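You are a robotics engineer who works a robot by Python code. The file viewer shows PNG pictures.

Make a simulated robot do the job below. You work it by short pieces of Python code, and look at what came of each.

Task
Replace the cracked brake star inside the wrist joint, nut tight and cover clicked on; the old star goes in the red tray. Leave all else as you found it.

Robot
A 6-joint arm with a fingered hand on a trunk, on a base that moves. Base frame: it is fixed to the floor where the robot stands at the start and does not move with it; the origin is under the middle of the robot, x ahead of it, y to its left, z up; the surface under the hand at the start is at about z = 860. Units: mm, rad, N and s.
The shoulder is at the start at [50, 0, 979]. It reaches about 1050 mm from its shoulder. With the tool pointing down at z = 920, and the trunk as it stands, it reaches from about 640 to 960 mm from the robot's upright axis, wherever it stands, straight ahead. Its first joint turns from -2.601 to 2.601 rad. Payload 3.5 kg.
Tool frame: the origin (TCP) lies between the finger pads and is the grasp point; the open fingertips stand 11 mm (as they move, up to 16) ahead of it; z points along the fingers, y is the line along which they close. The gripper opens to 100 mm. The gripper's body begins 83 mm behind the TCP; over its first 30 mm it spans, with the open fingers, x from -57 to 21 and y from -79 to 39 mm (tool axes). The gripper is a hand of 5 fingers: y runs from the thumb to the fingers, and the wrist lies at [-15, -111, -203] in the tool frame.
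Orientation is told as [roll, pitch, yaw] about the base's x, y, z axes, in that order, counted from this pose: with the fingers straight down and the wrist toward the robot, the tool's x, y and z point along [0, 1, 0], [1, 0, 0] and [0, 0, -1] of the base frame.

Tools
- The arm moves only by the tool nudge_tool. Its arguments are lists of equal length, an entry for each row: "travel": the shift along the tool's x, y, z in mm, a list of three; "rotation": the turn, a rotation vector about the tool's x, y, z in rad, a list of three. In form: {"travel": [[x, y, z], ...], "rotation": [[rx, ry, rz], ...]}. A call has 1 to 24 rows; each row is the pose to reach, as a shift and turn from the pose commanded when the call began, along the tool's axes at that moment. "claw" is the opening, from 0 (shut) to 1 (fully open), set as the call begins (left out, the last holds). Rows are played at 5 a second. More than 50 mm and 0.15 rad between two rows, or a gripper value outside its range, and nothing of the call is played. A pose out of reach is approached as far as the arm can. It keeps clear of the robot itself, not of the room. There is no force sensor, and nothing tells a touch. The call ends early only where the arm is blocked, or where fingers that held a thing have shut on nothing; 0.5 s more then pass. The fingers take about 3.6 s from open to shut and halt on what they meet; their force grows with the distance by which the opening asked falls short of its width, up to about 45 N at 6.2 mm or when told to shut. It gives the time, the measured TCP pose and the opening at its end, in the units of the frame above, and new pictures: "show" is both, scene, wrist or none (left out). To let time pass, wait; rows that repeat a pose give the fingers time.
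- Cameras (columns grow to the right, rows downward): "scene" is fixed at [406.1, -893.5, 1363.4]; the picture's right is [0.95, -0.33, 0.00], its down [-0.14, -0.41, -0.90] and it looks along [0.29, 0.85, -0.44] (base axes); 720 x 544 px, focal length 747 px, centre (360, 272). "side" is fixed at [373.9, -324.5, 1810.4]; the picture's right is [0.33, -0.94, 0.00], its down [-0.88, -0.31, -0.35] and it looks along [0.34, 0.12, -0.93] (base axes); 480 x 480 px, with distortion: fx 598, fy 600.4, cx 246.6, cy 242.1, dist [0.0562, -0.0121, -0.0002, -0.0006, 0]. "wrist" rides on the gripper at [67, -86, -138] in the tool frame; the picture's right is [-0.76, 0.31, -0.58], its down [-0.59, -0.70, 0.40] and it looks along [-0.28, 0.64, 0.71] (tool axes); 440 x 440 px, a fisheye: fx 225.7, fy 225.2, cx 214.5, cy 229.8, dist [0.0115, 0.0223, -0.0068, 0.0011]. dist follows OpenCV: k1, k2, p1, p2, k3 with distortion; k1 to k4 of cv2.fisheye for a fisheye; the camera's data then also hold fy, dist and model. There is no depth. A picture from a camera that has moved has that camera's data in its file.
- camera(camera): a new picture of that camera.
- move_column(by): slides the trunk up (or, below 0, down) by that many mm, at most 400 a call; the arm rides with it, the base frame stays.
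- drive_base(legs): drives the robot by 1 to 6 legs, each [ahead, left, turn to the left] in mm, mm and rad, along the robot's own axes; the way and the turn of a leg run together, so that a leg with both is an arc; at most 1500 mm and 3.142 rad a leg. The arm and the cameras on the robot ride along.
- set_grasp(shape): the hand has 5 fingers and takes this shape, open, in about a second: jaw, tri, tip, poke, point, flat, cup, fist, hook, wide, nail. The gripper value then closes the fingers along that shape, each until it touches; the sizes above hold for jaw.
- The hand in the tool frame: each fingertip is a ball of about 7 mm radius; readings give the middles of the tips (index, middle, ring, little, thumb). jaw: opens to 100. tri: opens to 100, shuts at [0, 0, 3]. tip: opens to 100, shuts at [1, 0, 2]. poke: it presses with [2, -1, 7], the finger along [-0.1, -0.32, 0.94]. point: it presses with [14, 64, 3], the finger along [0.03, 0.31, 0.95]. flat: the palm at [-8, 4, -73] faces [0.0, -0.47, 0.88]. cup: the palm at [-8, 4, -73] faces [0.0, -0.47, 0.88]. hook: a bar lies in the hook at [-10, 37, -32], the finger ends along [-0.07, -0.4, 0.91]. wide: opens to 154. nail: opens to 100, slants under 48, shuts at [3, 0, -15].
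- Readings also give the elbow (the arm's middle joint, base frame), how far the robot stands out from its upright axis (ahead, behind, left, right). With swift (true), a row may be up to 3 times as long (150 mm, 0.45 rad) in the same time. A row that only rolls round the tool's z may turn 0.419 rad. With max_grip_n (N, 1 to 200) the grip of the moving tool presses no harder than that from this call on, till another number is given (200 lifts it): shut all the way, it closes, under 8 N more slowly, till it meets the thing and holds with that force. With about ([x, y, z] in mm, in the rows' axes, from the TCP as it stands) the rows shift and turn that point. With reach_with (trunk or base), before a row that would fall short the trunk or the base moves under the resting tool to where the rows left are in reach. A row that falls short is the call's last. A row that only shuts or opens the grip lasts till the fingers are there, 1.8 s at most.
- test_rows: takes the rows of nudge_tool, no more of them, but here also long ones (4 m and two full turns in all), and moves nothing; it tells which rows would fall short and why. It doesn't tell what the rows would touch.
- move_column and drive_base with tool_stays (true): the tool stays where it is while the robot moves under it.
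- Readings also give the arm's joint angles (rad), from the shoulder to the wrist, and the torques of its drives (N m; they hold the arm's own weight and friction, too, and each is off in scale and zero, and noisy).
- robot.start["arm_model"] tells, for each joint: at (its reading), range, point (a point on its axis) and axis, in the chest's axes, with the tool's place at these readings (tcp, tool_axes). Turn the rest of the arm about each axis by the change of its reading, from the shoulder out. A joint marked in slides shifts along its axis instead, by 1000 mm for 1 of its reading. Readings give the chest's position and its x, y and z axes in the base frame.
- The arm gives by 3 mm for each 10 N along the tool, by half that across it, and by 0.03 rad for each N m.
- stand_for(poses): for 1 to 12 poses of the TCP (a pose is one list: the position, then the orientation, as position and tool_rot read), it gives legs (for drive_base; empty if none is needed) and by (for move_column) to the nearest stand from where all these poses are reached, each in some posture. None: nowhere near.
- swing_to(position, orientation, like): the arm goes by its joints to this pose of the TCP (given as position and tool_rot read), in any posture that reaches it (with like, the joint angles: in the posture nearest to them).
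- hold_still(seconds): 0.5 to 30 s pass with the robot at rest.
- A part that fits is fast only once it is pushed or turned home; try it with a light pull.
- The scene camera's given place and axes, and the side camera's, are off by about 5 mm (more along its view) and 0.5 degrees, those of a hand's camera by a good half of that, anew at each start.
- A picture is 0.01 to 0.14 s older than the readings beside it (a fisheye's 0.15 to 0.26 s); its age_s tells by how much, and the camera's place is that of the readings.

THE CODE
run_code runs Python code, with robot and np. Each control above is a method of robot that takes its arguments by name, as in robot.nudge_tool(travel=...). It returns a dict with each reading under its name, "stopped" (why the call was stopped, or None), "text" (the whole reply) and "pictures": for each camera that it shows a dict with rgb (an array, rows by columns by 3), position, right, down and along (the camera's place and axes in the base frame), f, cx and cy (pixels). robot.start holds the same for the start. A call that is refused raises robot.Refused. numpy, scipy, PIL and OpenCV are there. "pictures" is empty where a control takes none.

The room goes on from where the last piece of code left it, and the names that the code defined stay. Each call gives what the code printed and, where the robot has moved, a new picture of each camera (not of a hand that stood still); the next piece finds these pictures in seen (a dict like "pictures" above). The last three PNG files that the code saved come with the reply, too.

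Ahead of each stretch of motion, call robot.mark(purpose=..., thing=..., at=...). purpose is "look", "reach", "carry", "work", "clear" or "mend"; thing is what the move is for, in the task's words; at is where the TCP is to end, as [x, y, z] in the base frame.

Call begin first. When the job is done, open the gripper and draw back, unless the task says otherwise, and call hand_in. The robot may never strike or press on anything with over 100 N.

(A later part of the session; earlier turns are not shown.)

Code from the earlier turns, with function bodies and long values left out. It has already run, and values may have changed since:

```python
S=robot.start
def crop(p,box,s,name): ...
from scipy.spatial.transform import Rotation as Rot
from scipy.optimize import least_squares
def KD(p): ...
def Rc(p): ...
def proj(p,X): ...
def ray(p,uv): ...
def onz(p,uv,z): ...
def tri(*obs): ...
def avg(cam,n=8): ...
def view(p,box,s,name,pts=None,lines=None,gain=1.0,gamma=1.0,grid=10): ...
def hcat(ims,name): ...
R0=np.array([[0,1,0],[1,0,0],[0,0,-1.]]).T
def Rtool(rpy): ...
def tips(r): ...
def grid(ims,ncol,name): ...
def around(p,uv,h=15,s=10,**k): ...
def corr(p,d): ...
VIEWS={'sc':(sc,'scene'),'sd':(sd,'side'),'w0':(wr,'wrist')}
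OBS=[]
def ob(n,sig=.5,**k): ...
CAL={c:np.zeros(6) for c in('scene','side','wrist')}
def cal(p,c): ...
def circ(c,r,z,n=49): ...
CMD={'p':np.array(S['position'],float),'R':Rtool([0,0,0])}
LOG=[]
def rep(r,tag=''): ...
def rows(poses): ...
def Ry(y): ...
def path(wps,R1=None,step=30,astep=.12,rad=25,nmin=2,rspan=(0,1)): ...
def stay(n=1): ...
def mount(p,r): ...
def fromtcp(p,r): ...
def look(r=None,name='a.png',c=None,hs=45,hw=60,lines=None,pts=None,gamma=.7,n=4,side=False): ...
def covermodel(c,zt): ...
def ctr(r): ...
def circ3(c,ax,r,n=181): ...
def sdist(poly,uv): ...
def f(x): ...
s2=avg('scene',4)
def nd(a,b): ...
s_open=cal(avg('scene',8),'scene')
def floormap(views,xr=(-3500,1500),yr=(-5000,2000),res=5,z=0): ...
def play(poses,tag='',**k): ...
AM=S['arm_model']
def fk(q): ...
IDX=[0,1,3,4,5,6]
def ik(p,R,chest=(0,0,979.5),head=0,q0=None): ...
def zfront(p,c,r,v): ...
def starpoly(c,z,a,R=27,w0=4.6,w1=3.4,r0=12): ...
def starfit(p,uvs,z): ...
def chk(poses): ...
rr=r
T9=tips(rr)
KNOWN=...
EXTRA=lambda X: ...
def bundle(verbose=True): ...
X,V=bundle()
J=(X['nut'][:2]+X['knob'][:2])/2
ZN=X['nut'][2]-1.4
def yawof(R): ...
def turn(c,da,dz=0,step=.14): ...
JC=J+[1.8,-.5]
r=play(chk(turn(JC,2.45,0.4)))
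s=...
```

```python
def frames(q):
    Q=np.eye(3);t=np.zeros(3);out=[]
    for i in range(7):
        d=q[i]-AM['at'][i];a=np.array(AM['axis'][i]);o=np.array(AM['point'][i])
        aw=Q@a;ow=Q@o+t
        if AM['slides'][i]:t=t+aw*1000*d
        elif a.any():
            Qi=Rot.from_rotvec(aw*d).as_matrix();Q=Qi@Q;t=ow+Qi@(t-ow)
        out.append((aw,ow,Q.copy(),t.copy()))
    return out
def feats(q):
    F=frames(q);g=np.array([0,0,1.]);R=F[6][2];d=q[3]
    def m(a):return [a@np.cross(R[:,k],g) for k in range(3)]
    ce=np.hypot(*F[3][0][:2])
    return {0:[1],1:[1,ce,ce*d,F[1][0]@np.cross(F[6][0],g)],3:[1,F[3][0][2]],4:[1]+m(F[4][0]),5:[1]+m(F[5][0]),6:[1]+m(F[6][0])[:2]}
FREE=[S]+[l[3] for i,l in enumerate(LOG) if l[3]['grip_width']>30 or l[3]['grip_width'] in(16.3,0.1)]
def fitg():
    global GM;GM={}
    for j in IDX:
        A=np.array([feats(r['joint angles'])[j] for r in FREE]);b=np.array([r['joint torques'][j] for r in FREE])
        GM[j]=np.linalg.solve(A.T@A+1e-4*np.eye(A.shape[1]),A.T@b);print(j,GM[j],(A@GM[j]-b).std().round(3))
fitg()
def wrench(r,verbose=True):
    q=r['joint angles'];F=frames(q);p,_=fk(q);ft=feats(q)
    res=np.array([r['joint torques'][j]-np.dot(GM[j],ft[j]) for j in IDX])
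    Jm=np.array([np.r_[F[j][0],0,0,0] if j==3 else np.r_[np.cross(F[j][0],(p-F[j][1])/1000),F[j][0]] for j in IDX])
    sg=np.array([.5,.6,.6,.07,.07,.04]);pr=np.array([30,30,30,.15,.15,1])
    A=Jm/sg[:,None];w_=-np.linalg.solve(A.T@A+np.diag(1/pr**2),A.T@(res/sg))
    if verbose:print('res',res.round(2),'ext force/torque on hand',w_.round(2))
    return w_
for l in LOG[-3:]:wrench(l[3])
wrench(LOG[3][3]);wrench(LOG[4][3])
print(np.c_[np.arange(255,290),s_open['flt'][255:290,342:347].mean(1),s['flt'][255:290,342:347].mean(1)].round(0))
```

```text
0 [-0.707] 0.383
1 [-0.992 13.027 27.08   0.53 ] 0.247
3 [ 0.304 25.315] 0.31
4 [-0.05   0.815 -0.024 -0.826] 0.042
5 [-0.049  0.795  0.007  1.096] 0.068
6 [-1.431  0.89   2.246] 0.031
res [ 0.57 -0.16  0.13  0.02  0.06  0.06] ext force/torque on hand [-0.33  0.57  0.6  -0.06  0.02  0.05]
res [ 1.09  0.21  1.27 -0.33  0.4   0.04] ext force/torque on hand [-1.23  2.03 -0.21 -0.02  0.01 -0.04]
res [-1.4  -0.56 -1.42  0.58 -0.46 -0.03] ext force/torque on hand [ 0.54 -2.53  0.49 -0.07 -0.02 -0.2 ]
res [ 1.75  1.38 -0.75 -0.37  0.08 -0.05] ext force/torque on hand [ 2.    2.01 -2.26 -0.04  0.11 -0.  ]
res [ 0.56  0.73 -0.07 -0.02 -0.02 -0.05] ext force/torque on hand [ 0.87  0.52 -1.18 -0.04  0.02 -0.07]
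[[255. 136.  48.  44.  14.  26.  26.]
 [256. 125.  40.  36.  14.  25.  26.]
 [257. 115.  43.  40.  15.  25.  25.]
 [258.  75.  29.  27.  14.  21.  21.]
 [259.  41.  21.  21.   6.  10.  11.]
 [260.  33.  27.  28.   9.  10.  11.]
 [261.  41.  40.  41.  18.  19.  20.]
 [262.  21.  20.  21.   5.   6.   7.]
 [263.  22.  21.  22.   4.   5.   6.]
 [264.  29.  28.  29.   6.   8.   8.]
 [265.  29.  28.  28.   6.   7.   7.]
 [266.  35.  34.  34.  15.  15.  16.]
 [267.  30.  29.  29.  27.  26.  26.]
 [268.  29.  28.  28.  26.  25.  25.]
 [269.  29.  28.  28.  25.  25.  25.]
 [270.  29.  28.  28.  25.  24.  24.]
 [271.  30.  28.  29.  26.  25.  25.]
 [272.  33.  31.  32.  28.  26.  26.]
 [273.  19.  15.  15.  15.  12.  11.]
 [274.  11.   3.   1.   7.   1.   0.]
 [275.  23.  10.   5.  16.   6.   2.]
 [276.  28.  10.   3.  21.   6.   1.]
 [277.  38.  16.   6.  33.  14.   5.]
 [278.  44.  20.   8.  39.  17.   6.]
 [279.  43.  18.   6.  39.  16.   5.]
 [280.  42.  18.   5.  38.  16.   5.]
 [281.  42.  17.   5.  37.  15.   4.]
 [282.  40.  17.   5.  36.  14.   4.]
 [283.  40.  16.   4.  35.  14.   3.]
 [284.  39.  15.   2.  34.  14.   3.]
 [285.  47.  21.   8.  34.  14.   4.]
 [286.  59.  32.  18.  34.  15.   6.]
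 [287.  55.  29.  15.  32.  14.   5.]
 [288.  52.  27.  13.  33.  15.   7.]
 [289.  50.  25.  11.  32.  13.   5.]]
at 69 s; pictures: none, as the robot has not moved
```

```python
def roll(da,step=.3):
    n=int(np.ceil(abs(da)/step));return [(CMD['p'].copy(),CMD['R']@Rot.from_rotvec([0,0,-da*t]).as_matrix()) for t in np.arange(1,n+1)/n]
def nutz(s):
    a=s['flt'][268:277,341:346,1].mean(1);hi=a[1:4].mean();lo=a.min();k=a.argmin()
    return 267.5+np.clip((a[:k+1]-lo)/(hi-lo),0,1.2).sum()
print(nutz(s_open),nutz(s))
JC=J+[1.9,0.1]
robot.mark(purpose='work',thing='nut (grip anew and unscrew)',at=[J[0],J[1],ZN])
r=play(stay(1),claw=.33)
r=play(chk(path([[*JC,ZN-1]],Ry(-1.75),astep=.3)),swift=True)
w,s=look(c=np.array([*J,970]),hs=35,hw=50,pts=tips(r),gamma=.55,name='b.png')
r=play(stay(2),claw=0,max_grip_n=200);print(ctr(r));wrench(r)
r=play(chk(turn(JC,.84,0.1)));print(ctr(r));wrench(r)
w,s=look(c=np.array([*J,970]),hs=35,hw=50,pts=tips(r),gamma=.55)
```

```text
273.16767068273094 273.1158401184308
 t 70.3 stop None pos [650.4, -129.8, 973.6] err [-1.2  0.1  1. ] rot [-0.005, -0.003, 0.703] w 31.4
   tips [[8.3, 23.4, 3.9], [-8.9, 24.4, 3.8], [-23.8, -17.4, -40.9], [-34.4, -16.7, -50.6], [1.2, -24.5, 3.1]]
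   q [0.384, 1.904, 0.0, 0.119, 0.564, -1.566, -0.993] tau [-0.09, 14.66, -0.5, 8.51, 0.58, 0.39, -0.15] chest [-0.6, 0.7, 978.8]
 t 73.2 stop None pos [648.0, -126.9, 973.1] err [-2.6  0.8  1.9] rot [0.0, 0.002, -1.743] w 31.4
   tips [[8.3, 23.4, 3.9], [-8.9, 24.4, 3.8], [-23.3, -16.0, -41.0], [-32.5, -16.1, -48.9], [1.2, -24.5, 3.1]]
   q [0.024, 1.885, 0.0, 0.154, -0.681, -1.908, 1.492] tau [-0.43, 14.78, -0.35, 7.79, -0.79, -0.06, -0.08] chest [-0.4, 0.0, 978.8]
 t 74.9 stop None pos [646.2, -125.7, 972.4] err [-4.4  2.   1.2] rot [-0.004, 0.002, -1.745] w 12.2
   tips [[9.0, 15.0, 3.9], [-10.7, 11.5, 1.9], [-23.3, -18.7, -50.4], [-30.9, -18.3, -58.5], [1.7, -15.0, 2.7]]
   q [0.024, 1.883, 0.0, 0.154, -0.681, -1.913, 1.492] tau [-0.65, 15.16, -0.15, 13.07, -1.09, 1.32, 0.05] chest [-0.5, 1.3, 979.2]
(array([1.33 , 0.978]), np.float64(15.982408475470898))
res [ 0.06 -0.17  5.   -0.28  1.3   0.13] ext force/torque on hand [-5.15  1.93 -0.17  0.1  -0.02 -0.08]
 t 76.6 stop None pos [643.8, -129.6, 970.9] err [-6.8 -1.9 -0.4] rot [-0.005, -0.002, -0.913] w 10.0
   tips [[8.0, 16.4, 4.4], [-10.2, 3.5, 0.3], [-22.7, -18.8, -55.2], [-31.9, -16.4, -62.5], [12.2, -12.9, 0.6]]
   q [0.096, 1.927, 0.0, 0.073, -0.463, -1.466, 0.754] tau [-6.09, 14.98, 0.0, 24.74, 1.36, 4.4, 0.48] chest [-1.8, -1.0, 979.8]
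(array([5.209, 1.049]), np.float64(15.602747615728035))
res [-5.38  1.69 15.62  1.99  3.86  0.55] ext force/torque on hand [-16.86  -5.53  -2.16  -0.06   0.12  -0.22]
at 77 s; pictures: scene, wrist, side, b.png, a.png
```

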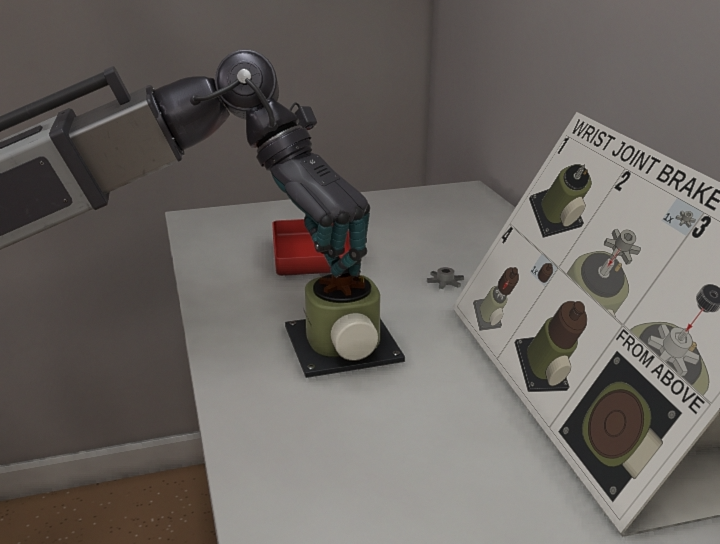

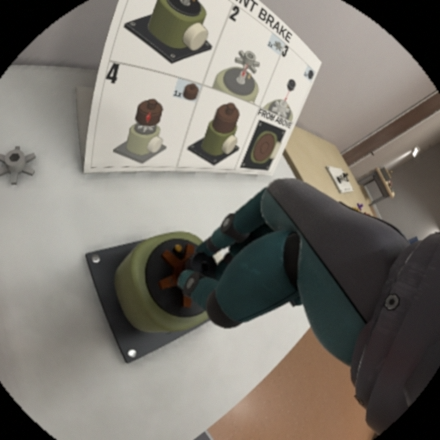

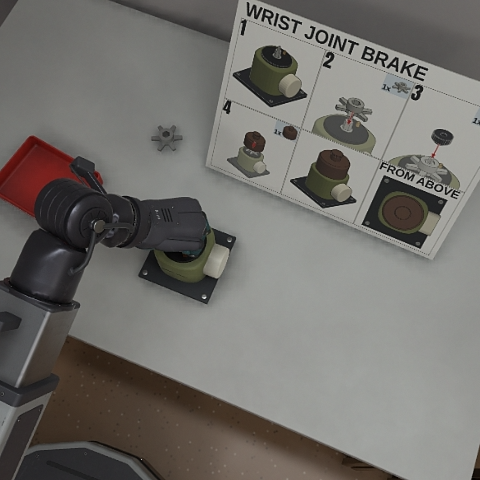

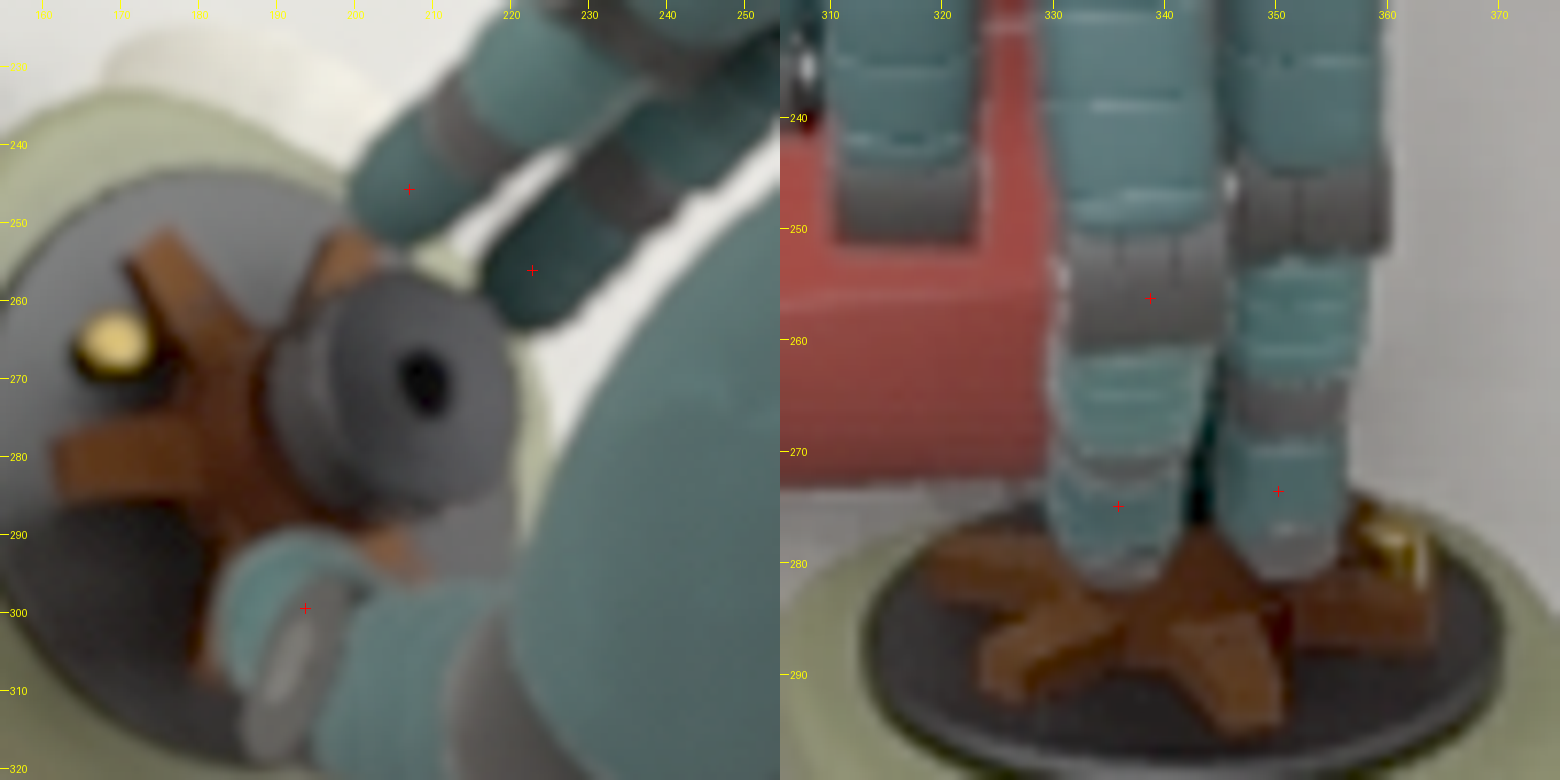

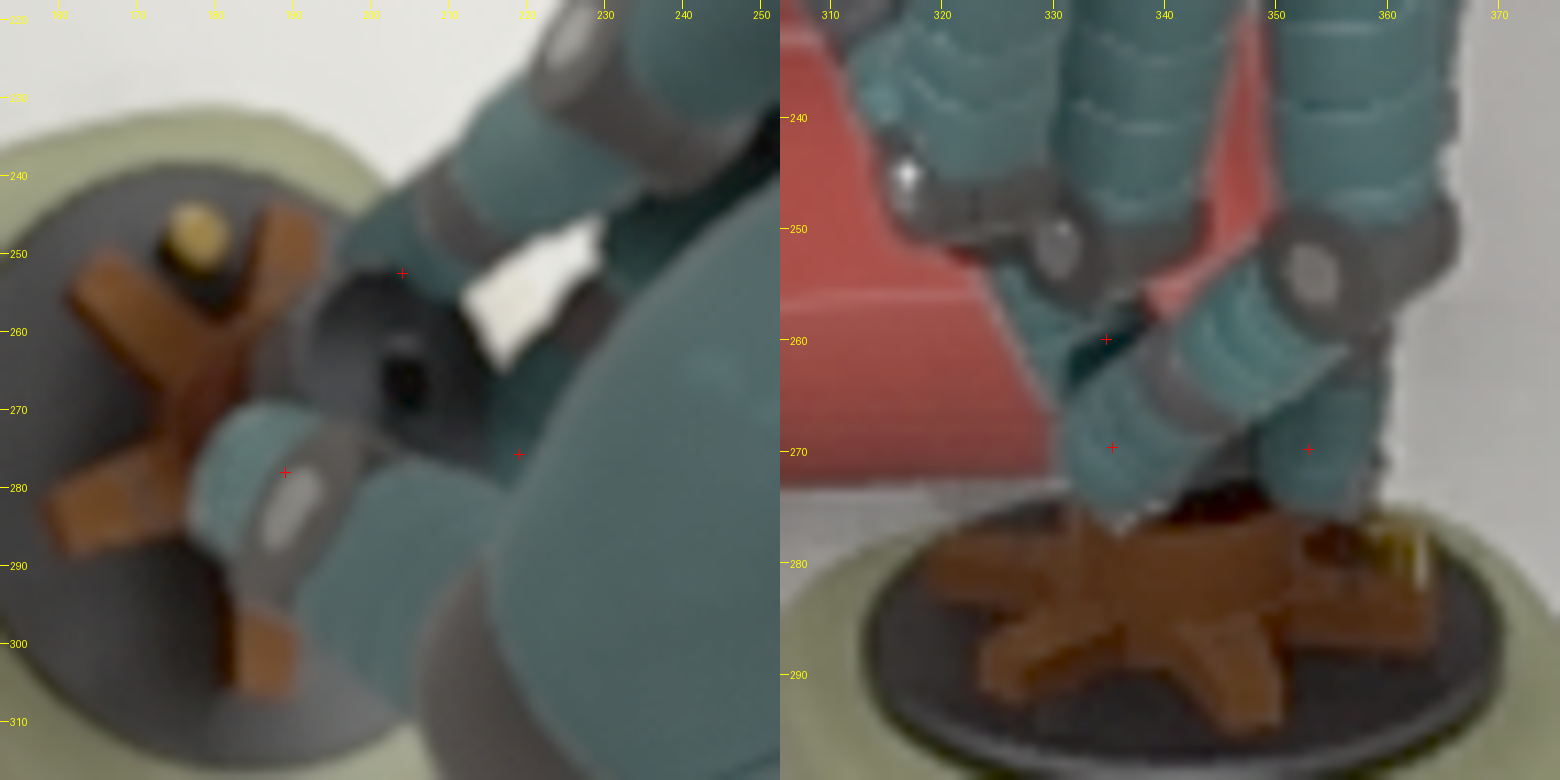

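```python
s=cal(avg('scene',12),'scene')
print(s['flt'][266:280,338:352,0].round(0));print(s['flt'][266:280,338:352,2].round(0))
print(s_open['flt'][266:280,338:352,0].round(0));print(s_open['flt'][266:280,338:352,2].round(0))
hcat([view(p,(322,252,362,292),20,None,gain=3,gamma=.6,grid=5) for p in (s_open,s)],'a.png')
```

```text
[[28. 28. 28. 33. 33. 32. 32. 33. 35. 38. 38. 44. 25. 14.]
 [32. 31. 28. 30. 30. 30. 29. 28. 29. 35. 25. 20. 10. 10.]
 [30. 33. 33. 30. 28. 28. 28. 29. 28. 24.  8.  8. 11. 13.]
 [26. 28. 32. 34. 33. 36. 35. 30. 15. 11.  6. 12. 12. 14.]
 [24. 25. 27. 28. 28. 29. 24. 16. 10. 10.  7. 13. 13. 14.]
 [26. 22. 24. 26. 28. 23. 15. 13. 13. 12.  7. 13. 15. 15.]
 [26. 26. 27. 32. 27. 18. 16. 16. 16. 15.  8. 13. 15. 16.]
 [24. 27. 31. 32. 20. 14. 12.  6.  3.  2.  2.  8. 16. 16.]
 [30. 33. 28. 23.  5.  2.  2.  2.  3.  3.  3.  5. 18. 20.]
 [37. 54. 40. 11.  3.  4.  3.  4.  4.  5.  8.  8. 16. 25.]
 [30. 22. 14.  6.  7.  9.  8.  9. 10. 14. 21. 25. 27. 24.]
 [27. 23. 22. 21. 22. 25. 27. 28. 32. 34. 33. 33. 31. 27.]
 [34. 36. 37. 37. 38. 38. 38. 37. 37. 36. 35. 33. 30. 27.]
 [36. 37. 38. 38. 38. 38. 38. 37. 36. 35. 34. 32. 30. 28.]]
[[40. 34. 29. 32. 32. 32. 35. 41. 47. 52. 54. 58. 38. 26.]
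 [47. 42. 33. 32. 30. 29. 29. 30. 34. 43. 35. 30. 21. 20.]
 [47. 48. 44. 38. 31. 29. 28. 29. 29. 27. 13. 15. 21. 24.]
 [44. 46. 48. 46. 42. 41. 37. 30. 15. 12.  9. 18. 22. 25.]
 [42. 42. 44. 43. 40. 36. 27. 16. 10. 11. 10. 20. 23. 25.]
 [44. 39. 39. 39. 38. 29. 18. 13. 13. 13. 10. 19. 25. 27.]
 [43. 41. 39. 40. 32. 20. 17. 16. 16. 15. 10. 19. 24. 28.]
 [37. 38. 38. 36. 21. 14. 11.  5.  2.  1.  2. 11. 24. 27.]
 [39. 38. 30. 23.  4.  1.  0.  0.  0.  0.  0.  2. 19. 26.]
 [38. 52. 36.  7.  0.  0.  0.  0.  0.  0.  0.  0.  7. 20.]
 [21. 12.  4.  0.  0.  0.  0.  0.  0.  0.  3.  5.  8.  9.]
 [ 7.  2.  1.  0.  1.  4.  5.  4.  8.  9.  7.  6.  6.  6.]
 [ 6.  7.  8.  8.  8.  8.  8.  7.  6.  6.  5.  5.  5.  5.]
 [ 5.  5.  5.  5.  5.  5.  5.  4.  4.  4.  4.  4.  4.  5.]]
[[60. 54. 30. 28. 28. 29. 41. 39. 37. 32. 30. 31. 32. 34.]
 [32. 30. 26. 28. 29. 29. 31. 30. 31. 29. 29. 30. 33. 34.]
 [27. 27. 28. 28. 28. 29. 29. 29. 29. 29. 29. 30. 33. 34.]
 [28. 28. 28. 29. 28. 29. 29. 29. 29. 29. 29. 30. 33. 35.]
 [28. 28. 28. 28. 28. 29. 28. 29. 29. 30. 30. 31. 34. 41.]
 [28. 28. 28. 28. 29. 29. 30. 29. 31. 32. 34. 34. 29. 40.]
 [30. 30. 29. 29. 30. 31. 37. 33. 35. 38. 30. 22. 19. 30.]
 [16. 20. 17. 18. 16. 17. 25. 22. 13. 17. 22. 24. 23. 31.]
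 [16. 11. 10.  9.  8.  9. 10. 11. 15. 20. 24. 25. 24. 26.]
 [30. 29. 32. 24. 22. 24. 24. 22. 23. 24. 26. 27. 31. 35.]
 [33. 34. 32. 30. 30. 30. 28. 26. 26. 27. 33. 36. 37. 38.]
 [41. 38. 37. 36. 36. 37. 38. 38. 40. 41. 41. 41. 38. 37.]
 [43. 43. 42. 44. 44. 44. 44. 43. 43. 43. 41. 40. 37. 36.]
 [42. 43. 43. 43. 44. 43. 43. 43. 42. 41. 39. 38. 34. 36.]]
[[62. 55. 31. 27. 27. 29. 41. 39. 37. 32. 30. 31. 29. 24.]
 [32. 31. 27. 27. 27. 28. 30. 30. 31. 29. 29. 29. 30. 23.]
 [26. 27. 27. 28. 27. 27. 28. 28. 28. 28. 28. 28. 29. 22.]
 [27. 27. 27. 27. 27. 28. 28. 28. 29. 28. 28. 29. 29. 23.]
 [26. 27. 27. 27. 27. 27. 28. 28. 28. 29. 28. 29. 28. 29.]
 [27. 27. 27. 28. 28. 28. 30. 29. 29. 29. 30. 28. 20. 28.]
 [27. 28. 28. 28. 29. 30. 36. 31. 32. 33. 21. 10.  5. 16.]
 [ 9. 15. 13. 14. 13. 14. 22. 17.  6.  6.  7.  6.  4. 14.]
 [ 2.  0.  1.  1.  0.  1.  1.  1.  2.  3.  4.  3.  1.  3.]
 [ 8.  9. 14.  8.  6.  7.  7.  4.  3.  1.  2.  2.  4.  7.]
 [ 4.  7.  6.  5.  5.  5.  3.  0.  0.  0.  4.  6.  7.  7.]
 [ 8.  6.  5.  5.  4.  5.  6.  5.  7.  8.  7.  8.  6.  6.]
 [ 7.  7.  7.  8.  8.  8.  8.  7.  7.  7.  6.  6.  5.  6.]
 [ 6.  6.  6.  6.  6.  6.  6.  6.  5.  5.  4.  5.  3.  6.]]
at 77 s; pictures: a.png
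```

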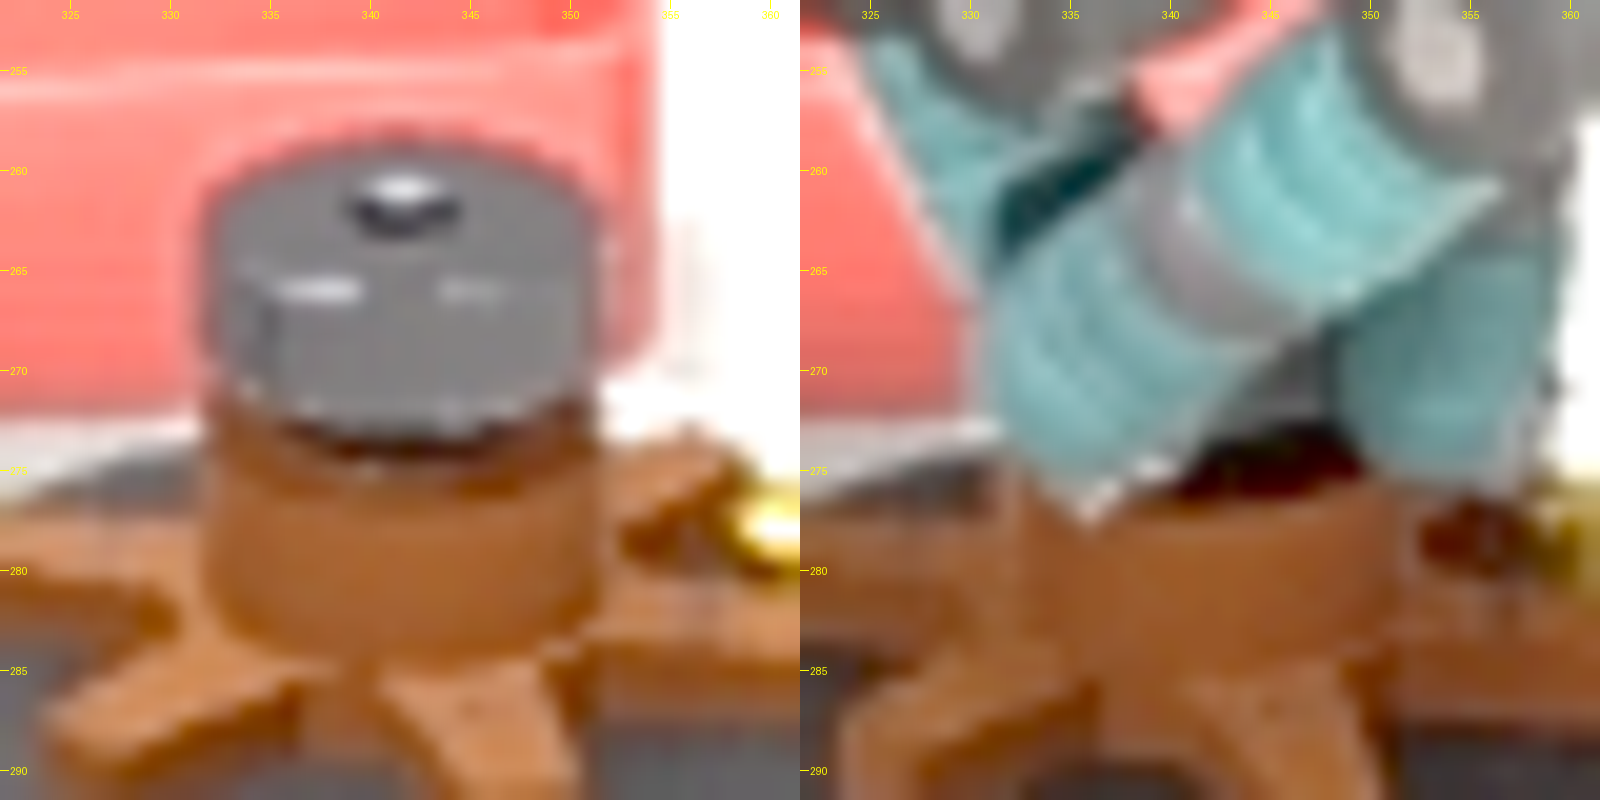

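```python
JC=J+[1.9,-.3]
def atnut(yaw,off,z,c=None):
    c=JC if c is None else c;R=Ry(yaw);return (np.array([c[0],c[1],z])-R@np.array([off[0],off[1],0]),R)
y0=yawof(CMD['R'])
robot.mark(purpose='work',thing='nut (grip anew and unscrew)',at=[J[0],J[1],ZN])
r=play(stay(1),claw=.36)
r=play([atnut(y0,(5.5,.6),ZN-1)])
r=play(stay(2),claw=0,max_grip_n=33);print(ctr(r));wrench(r)
r=play(chk([atnut(y0+.14*k,(min(9,5.5+1.2*k),.6),ZN-1) for k in range(1,7)]));print(ctr(r));wrench(r)
w,s=look(c=np.array([*J,970]),hs=35,hw=50,pts=tips(r),gamma=.55);print(nutz(s))
```

```text
t 78.3 stop None pos [649.9, -127.8, 972.5] err [-0.7 -0.1  1.2] rot [-0.002, -0.005, -0.902] w 36.2
   tips [[7.5, 25.2, 4.1], [-9.1, 25.8, 3.5], [-24.0, -17.2, -41.1], [-33.1, -14.6, -50.3], [1.6, -26.5, 3.1]]
   q [0.094, 1.929, 0.0, 0.077, -0.457, -1.459, 0.749] tau [-0.37, 13.88, -0.08, 9.04, -0.54, 0.5, -0.07] chest [-1.3, -0.1, 978.8]
 t 78.8 stop None pos [645.3, -129.7, 971.8] err [-0.6  1.3  0.6] rot [-0.002, -0.005, -0.902] w 35.9
   tips [[7.5, 25.2, 4.1], [-8.8, 25.4, 2.9], [-24.0, -17.2, -41.1], [-32.3, -16.0, -48.7], [1.6, -26.5, 3.1]]
   q [0.099, 1.93, 0.0, 0.073, -0.456, -1.459, 0.744] tau [-0.32, 13.95, -0.58, 9.02, -0.58, 0.5, -0.05] chest [-1.5, -0.2, 978.8]
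 t 80.9 stop None pos [642.6, -130.1, 970.8] err [-3.3  0.9 -0.4] rot [-0.004, -0.003, -0.902] w 16.7
   tips [[8.3, 18.8, 3.0], [-10.4, 1.7, -1.7], [-22.3, -18.7, -49.3], [-30.9, -17.7, -58.9], [-2.8, -12.5, 1.0]]
   q [0.099, 1.93, 0.0, 0.072, -0.454, -1.461, 0.744] tau [1.21, 14.08, -0.3, 15.74, -1.16, 2.08, 0.11] chest [-0.9, 0.7, 978.3]
(array([6.735, 1.737]), np.float64(17.134755260880688))
res [ 1.92  0.83  6.55 -0.54  1.54  0.19] ext force/torque on hand [-6.36  4.09 -0.96 -0.08  0.04 -0.05]
 t 82.8 stop stopped in row 5: the held thing left the tool; the commanded pose is now the measured one pos [652.2, -137.3, 971.9] err [ 2.8 -0.2  0.7] rot [-0.008, -0.011, -0.244] w 0.0
   tips [[9.7, 11.6, 3.7], [-10.3, -9.6, -3.0], [-22.1, -19.2, -54.7], [-32.0, -16.9, -62.7], [1.3, 16.7, -8.7]]
   q [0.246, 1.941, 0.0, 0.059, -0.005, -1.283, -0.007] tau [-0.05, 14.1, -0.22, 4.28, -0.23, -0.47, -0.25] chest [0.2, 0.6, 978.3]
time: 82.8
position: [652.2, -137.3, 971.9]
tool_rot: [-0.008, -0.011, -0.244]
grip_width: 0.0
shape: tri
fingertips: [[9.7, 11.6, 3.7], [-10.3, -9.6, -3.0], [-22.1, -19.2, -54.7], [-32.0, -16.9, -62.7], [1.3, 16.7, -8.7]]
joint angles: [0.246, 1.941, 0.0, 0.059, -0.005, -1.283, -0.007]
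joint torques: [-0.05, 14.1, -0.22, 4.28, -0.23, -0.47, -0.25]
elbow: [449.3, -102.3, 1136.9]
joints allow a turn about the tool's z of: [1.571, -0.873]
trunk travel left (down, up): [-474.0, 236.0]
robot x, y, heading: [-0.4, -2.0, 0.004]
stands out: [691.0, 310.0, 310.0, 310.0]
chest position: [0.2, 0.6, 978.3]
chest axes: [[1.0, 0.0002, -0.0001], [-0.0002, 1.0, -0.0003], [0.0001, 0.0003, 1.0]]
stopped in row 5: the held thing left the tool; the commanded pose is now the measured one
!!! SHORT/STOPPED []
(array([-1.689,  2.31 ]), np.float64(14.697081839871824))
res [ 0.66  1.13 -5.17 -0.15 -1.2  -0.2 ] ext force/torque on hand [ 6.69 -0.39 -1.92 -0.04 -0.07 -0.14]
273.4860009332711
at 83 s; pictures: scene, wrist, side, a.png
```

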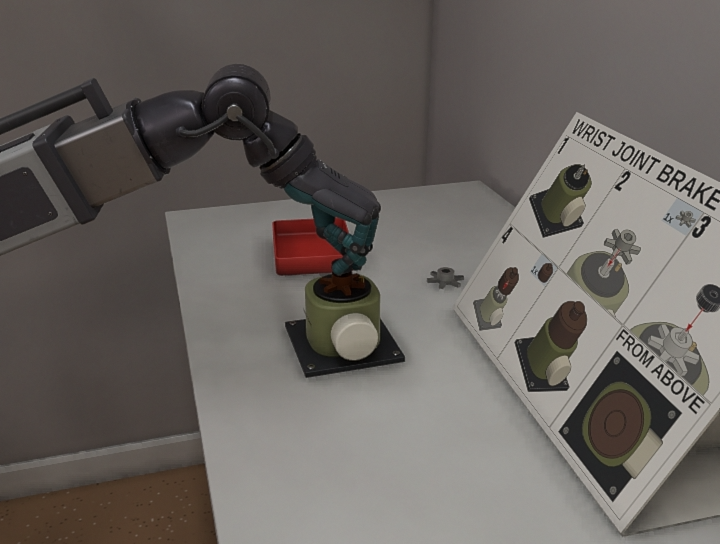

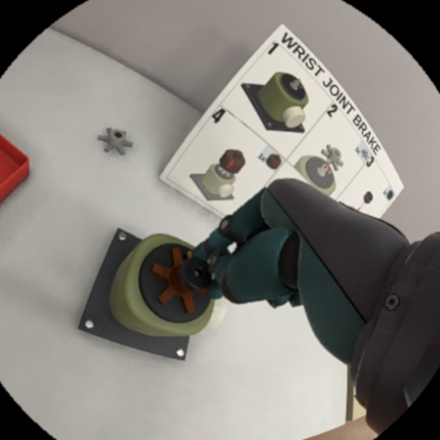

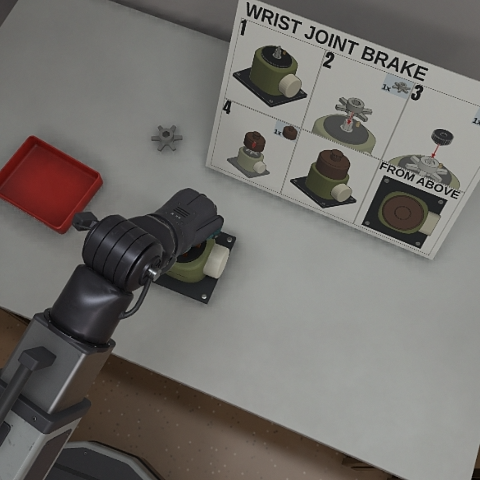

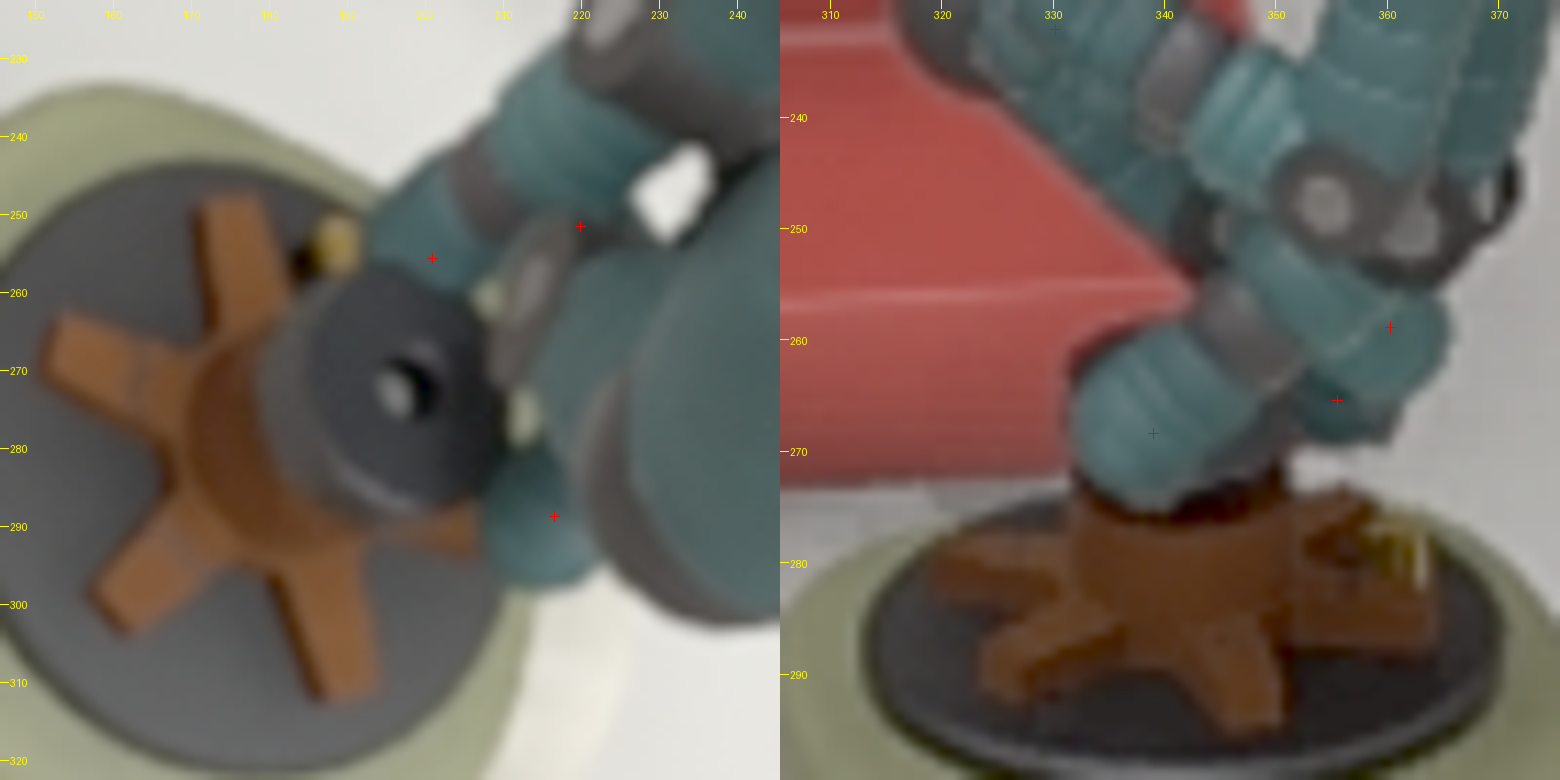

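```python
robot.mark(purpose='mend',thing='nut (free the thumb to grip anew)',at=[J[0],J[1],992])
p=CMD['p'].copy()
r=play([(p+[0,-1,7],Ry(-.25)),(p+[0,-1,15],Ry(-.27)),(p+[-1,3,20],Ry(-.33)),([J[0],J[1],992],Ry(-.4))],claw=.38)
r=play(stay(1),claw=.38) if r['grip_width']<34 else r
w,s=look(c=np.array([*J,970]),hs=35,hw=50,pts=tips(r),gamma=.55,n=10);print(nutz(s_open),nutz(s))
hcat([view(p,(322,252,362,292),20,None,gain=3,gamma=.6,grid=5) for p in (s_open,s)],'b.png')
```

```text
t 84.7 stop None pos [646.1, -126.3, 992.1] err [-2.6  1.5  0.1] rot [0.0, -0.002, -0.395] w 36.5
   tips [[8.6, 26.8, 3.7], [-8.5, 25.9, 4.2], [-24.9, -15.7, -39.9], [-33.1, -15.5, -48.2], [-0.2, -27.0, 2.7]]
   q [0.197, 1.979, 0.0, 0.061, -0.12, -1.344, 0.185] tau [-0.57, 12.92, 0.0, 10.04, -0.23, 0.81, -0.07] chest [-0.6, -0.2, 979.6]
273.16767068273094 273.11870912709696
at 85 s; pictures: scene, wrist, side, a.png, b.png
```

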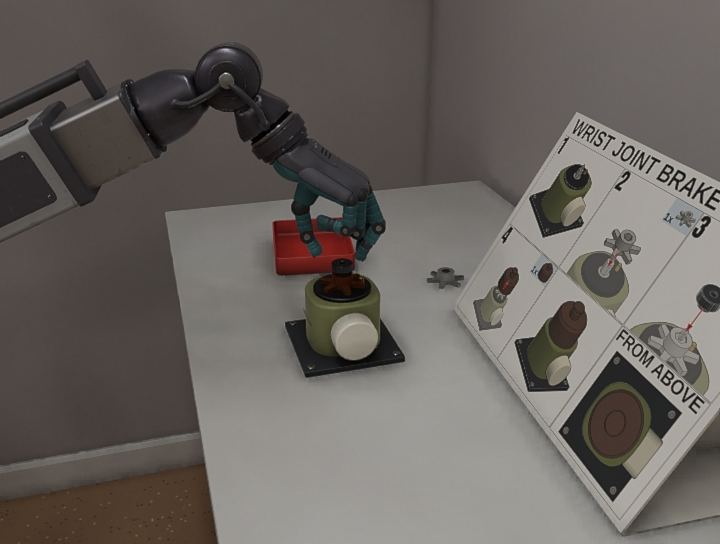

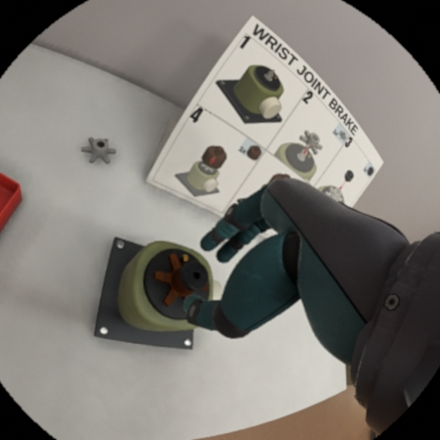

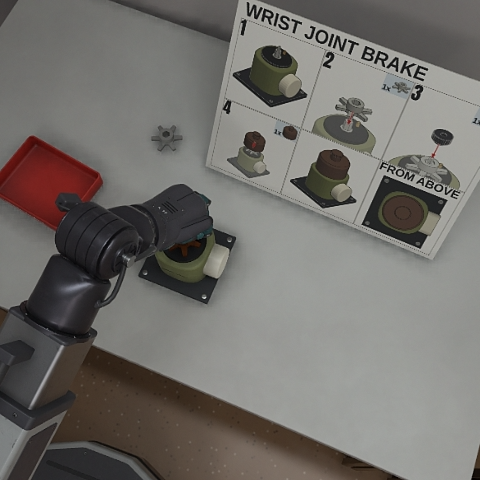

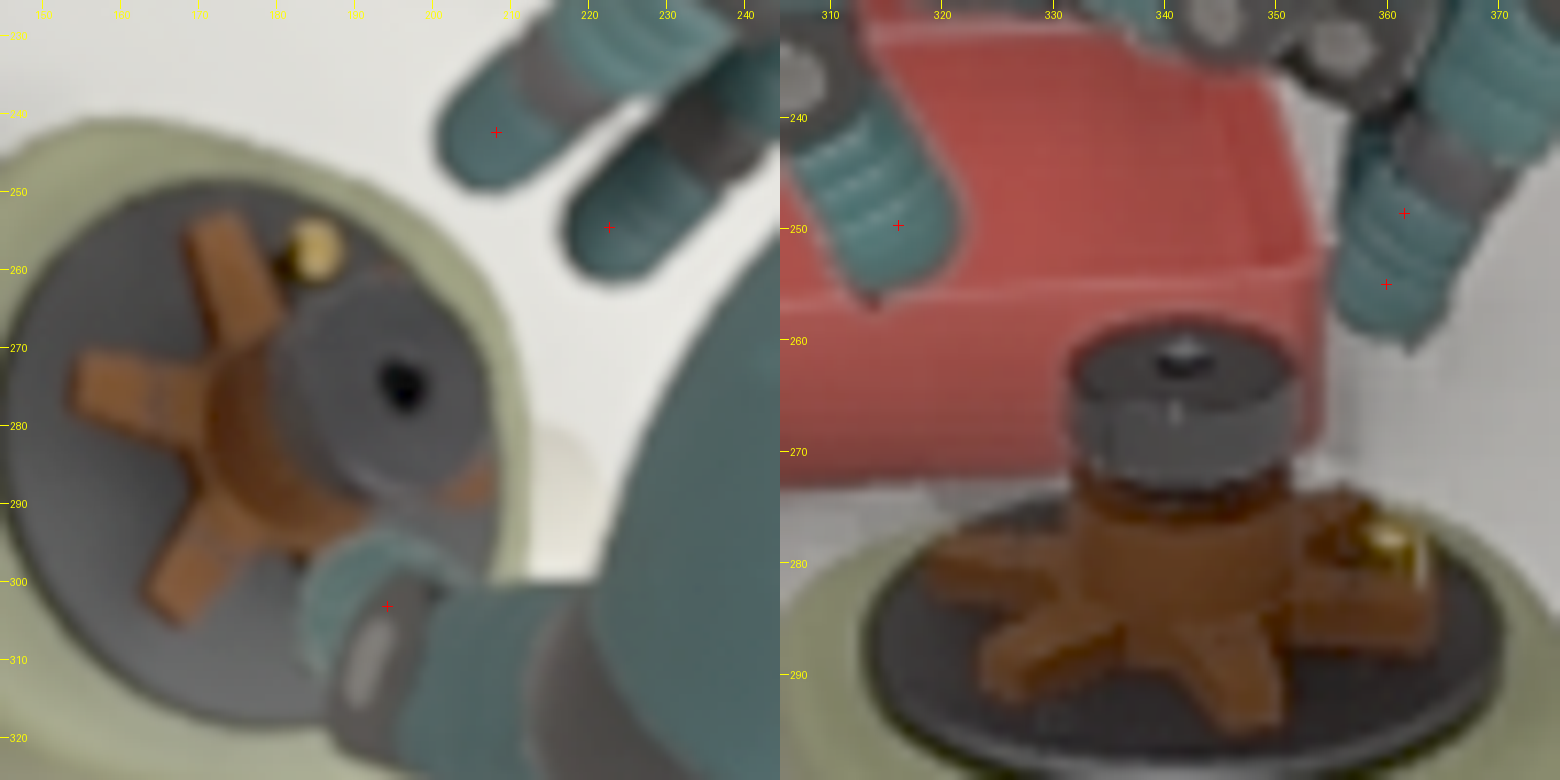

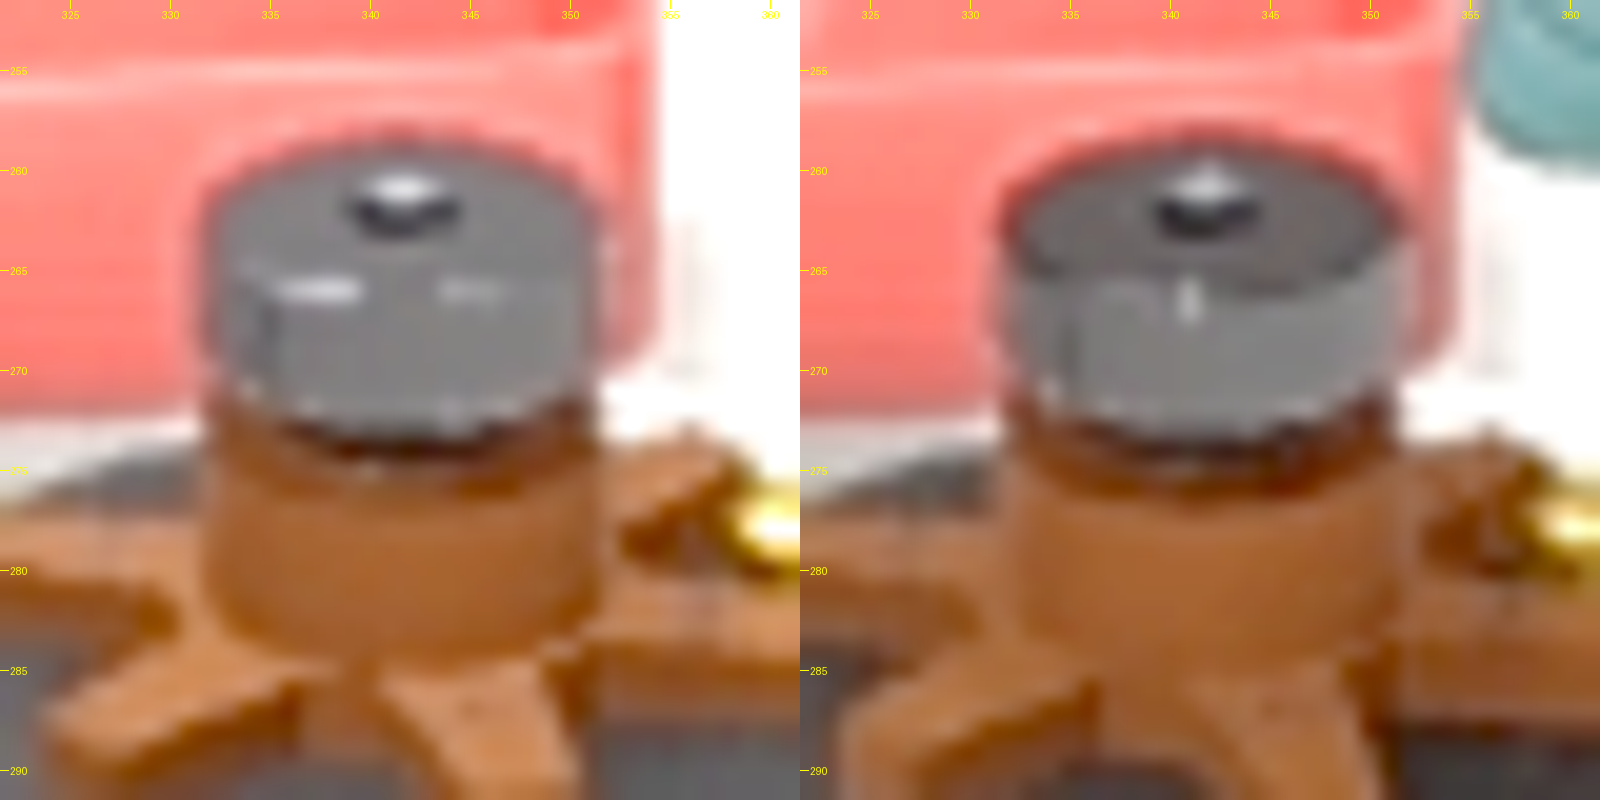

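```python
for p in (s_open,s2,s):
    a=p['flt'][255:265,331:353];print((a[...,0]*.3+a[...,1]*.59+a[...,2]*.11).round(0).astype(int));print()
for p in (s_open,s):
    a=p['flt'][265:276,331:353];print((a[...,0]*.3+a[...,1]*.59+a[...,2]*.11).round(0).astype(int));print()
```

```text
[[75 77 79 82 81 81 81 80 80 79 78 76 75 74 73 72 67 66 68 69 64 56]
 [69 69 68 67 66 66 66 66 65 66 67 66 66 65 65 65 64 64 63 64 61 54]
 [64 64 64 63 63 64 63 64 64 65 66 65 64 64 63 63 63 62 62 61 61 54]
 [61 63 64 63 64 64 54 49 43 41 35 36 41 41 42 52 59 63 62 62 61 52]
 [60 63 63 54 47 36 31 29 27 27 25 24 27 27 27 31 32 37 52 57 61 51]
 [59 56 45 32 29 26 26 27 27 28 33 34 30 27 28 27 26 26 30 36 51 50]
 [53 36 29 26 27 28 28 29 26 36 62 68 47 30 29 28 28 28 26 27 39 46]
 [46 29 27 28 28 28 29 28 17  9 19 21 13 12 27 28 28 28 28 27 28 37]
 [41 27 27 28 28 28 28 29 26 13 10 12 17 21 29 28 28 28 28 28 27 38]
 [41 27 27 28 28 27 27 27 28 29 29 30 29 28 28 28 28 27 28 27 29 46]]

[[73 74 77 78 79 79 79 78 78 77 76 75 73 71 70 69 68 68 66 66 62 54]
 [68 67 66 65 64 64 64 65 64 65 65 64 64 63 63 62 61 60 60 61 58 52]
 [63 63 64 62 62 62 62 62 63 64 64 64 63 62 61 61 60 60 59 59 59 51]
 [60 63 63 62 64 63 53 48 40 39 34 33 39 39 40 50 57 60 60 61 59 49]
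 [59 63 63 53 46 34 28 26 24 25 22 22 23 24 24 28 30 35 50 55 59 50]
 [59 57 44 31 27 23 23 24 25 25 30 32 27 25 25 24 23 23 28 32 49 47]
 [52 34 26 24 25 26 25 25 23 34 57 62 45 28 26 25 25 25 24 24 37 44]
 [45 26 24 26 26 26 26 27 17  7 16 19 12 10 24 25 26 25 25 24 25 36]
 [39 23 25 26 26 25 25 26 24 12  9  9 15 19 25 25 25 25 25 25 24 36]
 [41 24 23 25 25 25 25 24 26 26 28 27 27 25 25 25 25 25 25 24 27 45]]

[[70 71 73 74 75 75 75 74 73 71 71 70 69 67 65 64 60 62 61 61 58 50]
 [63 64 63 63 61 61 61 61 61 61 62 61 60 60 59 58 57 57 57 57 55 49]
 [59 60 60 60 60 60 60 60 60 62 62 62 62 60 59 58 57 57 57 56 56 48]
 [56 59 61 60 62 62 51 45 38 36 29 29 29 35 37 47 54 58 57 57 56 47]
 [56 60 60 49 35 28 24 22 20 20 18 20 18 19 19 23 25 28 41 52 56 47]
 [56 53 40 25 18 17 18 18 19 21 26 36 24 20 19 18 17 16 20 26 42 46]
 [51 28 19 17 18 19 19 20 20 28 46 53 37 24 20 19 19 18 17 17 30 39]
 [41 20 17 19 19 19 19 22 15  5 12 15  9  9 19 19 19 19 18 16 18 29]
 [36 15 18 19 19 19 19 19 18  8  5  6 11 14 19 19 19 19 18 16 16 25]
 [42 19 14 18 19 19 19 19 19 20 20 20 20 20 19 19 19 18 17 16 25 37]]

[[40 27 27 32 31 30 31 32 30 27 28 28 27 29 29 28 27 27 27 28 28 40]
 [40 28 24 24 32 46 54 60 53 30 27 27 29 40 38 37 32 29 31 30 27 41]
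 [39 25 24 23 19 27 29 31 30 26 27 28 28 30 29 31 28 29 29 31 27 40]
 [37 24 25 24 19 24 25 26 26 27 27 27 28 28 28 29 29 28 29 30 26 36]
 [41 27 25 21 20 26 26 27 27 27 27 27 28 28 28 29 29 29 29 30 27 34]
 [44 36 26 22 20 25 26 26 27 27 27 27 28 28 28 28 29 29 30 30 33 49]
 [42 30 24 32 23 25 27 27 27 27 28 28 28 30 29 30 30 31 30 24 32 83]
 [51 23 18 21 22 24 32 28 28 28 28 29 30 36 31 33 35 25 15 11 22 68]
 [71 29 16 17 17 11  8 12 17 15 16 14 16 23 19  9 11 13 14 13 22 68]
 [34 22 17 17 17 17 13  8  4  5  5  4  4  5  5  8 11 13 13 12 15 34]
 [23 27 21 18 17 18 17 18 19 23 16 14 15 15 12 12 12 13 13 17 20 30]]

[[38 24 14 12 17 19 19 19 18 17 20 18 18 17 18 19 19 16 15 26 35 40]
 [37 28 23 20 21 23 27 29 27 24 39 21 18 16 16 17 21 25 30 32 34 39]
 [34 27 23 23 22 25 25 25 28 27 43 28 25 26 28 29 28 29 30 32 34 39]
 [35 24 22 22 19 24 25 26 27 27 29 27 28 28 28 28 28 28 30 32 33 34]
 [43 26 23 22 18 24 25 26 26 27 27 27 28 28 27 27 28 29 30 31 34 33]
 [40 33 23 23 18 24 25 26 26 27 27 27 28 28 28 28 28 29 30 32 36 45]
 [38 26 21 33 22 24 26 26 27 27 27 28 28 28 28 29 29 30 31 21 30 78]
 [48 19 14 23 21 23 31 28 30 27 28 28 28 30 30 33 34 23 14  9 21 66]
 [65 26 13 15 12  9  9 14 19 18 18 18 18 22 14  8  9 11 13 10 21 64]
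 [34 21 15 14 14 13 10  7  5  6  7  5  4  5  5  8  7  9 10 11 14 30]
 [20 27 21 15 13 12 11 11 12 14 14  9  9  9  6  7  7  9 11 16 21 23]]
at 85 s; pictures: none, as the robot has not moved
```

```python
nv=onz(w,(196.3,275.0),973.6);print('nut seen',nv,'J',J)
true=np.array(r['position'])-0.6*np.r_[nv[:2]-J,0]
CMD['p']=true.copy();print(true)
JC=J.copy();ZG=972.3
robot.mark(purpose='work',thing='nut (break loose)',at=[J[0],J[1],ZG])
y0=-.6
p,R=atnut(y0,(-1,.4),ZG)
r=play(path([p+[0,0,12],p],R,step=10,rad=5))
r=play(stay(2),claw=0,max_grip_n=30);print(ctr(r));wrench(r)
r=play([atnut(y0+.12*k,(-1-2.2*k,.4),ZG) for k in range(1,4)]);print(ctr(r));wrench(r)
w,s=look(c=np.array([*J,970]),hs=35,hw=50,pts=tips(r),gamma=.55,n=1);print(nutz(s))
```

```text
nut seen [ 648.887 -126.714  973.6  ] J [ 648.74  -127.823]
[ 646.011 -126.966  992.1  ]
 t 85.8 stop None pos [649.3, -127.3, 974.2] err [ 0.3 -0.5  1.9] rot [-0.005, 0.001, -0.6] w 36.5
   tips [[8.6, 26.8, 3.7], [-8.5, 25.9, 4.2], [-24.9, -15.7, -39.9], [-33.1, -15.5, -48.2], [-0.2, -27.0, 2.7]]
   q [0.152, 1.943, 0.0, 0.063, -0.272, -1.358, 0.424] tau [-0.23, 13.17, -0.47, 8.57, -0.32, 0.59, -0.14] chest [-0.6, -0.2, 979.6]
 t 87.7 stop None pos [649.0, -127.3, 973.7] err [ 0.  -0.5  1.4] rot [-0.001, 0.0, -0.599] w 7.2
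   tips [[13.0, 12.0, 3.0], [-8.0, 15.6, 4.2], [-23.7, -18.9, -48.5], [-31.0, -17.6, -58.5], [1.9, -16.0, 1.1]]
   q [0.152, 1.943, 0.0, 0.061, -0.271, -1.354, 0.422] tau [-0.95, 14.42, -0.14, 11.28, -0.27, 0.93, -0.07] chest [-0.7, -0.3, 979.6]
(array([0.279, 0.843]), np.float64(16.92072283583171))
res [-0.24  1.45  1.78  0.13  0.25  0.01] ext force/torque on hand [-0.66 -0.5  -2.34 -0.06 -0.1  -0.04]
 t 88.8 stop None pos [654.6, -118.9, 971.9] err [ 4.4  1.4 -0.4] rot [-0.002, -0.006, -0.232] w 4.4
   tips [[8.7, 7.8, 2.1], [-7.6, 12.0, 4.3], [-24.1, -19.8, -54.2], [-31.9, -16.9, -62.3], [6.9, 2.3, -2.9]]
   q [0.215, 1.943, 0.0, 0.059, -0.012, -1.29, 0.016] tau [3.28, 12.64, 0.07, -3.14, -1.07, -2.06, -0.34] chest [1.9, 0.3, 978.6]
(array([-0.039,  7.615]), np.float64(8.740623910642979))
res [  3.99  -0.32 -12.63  -0.98  -2.8   -0.27] ext force/torque on hand [14.4   2.5   0.28 -0.18  0.01 -0.03]
273.05238095238093
at 89 s; pictures: scene, wrist, side, a.png
```

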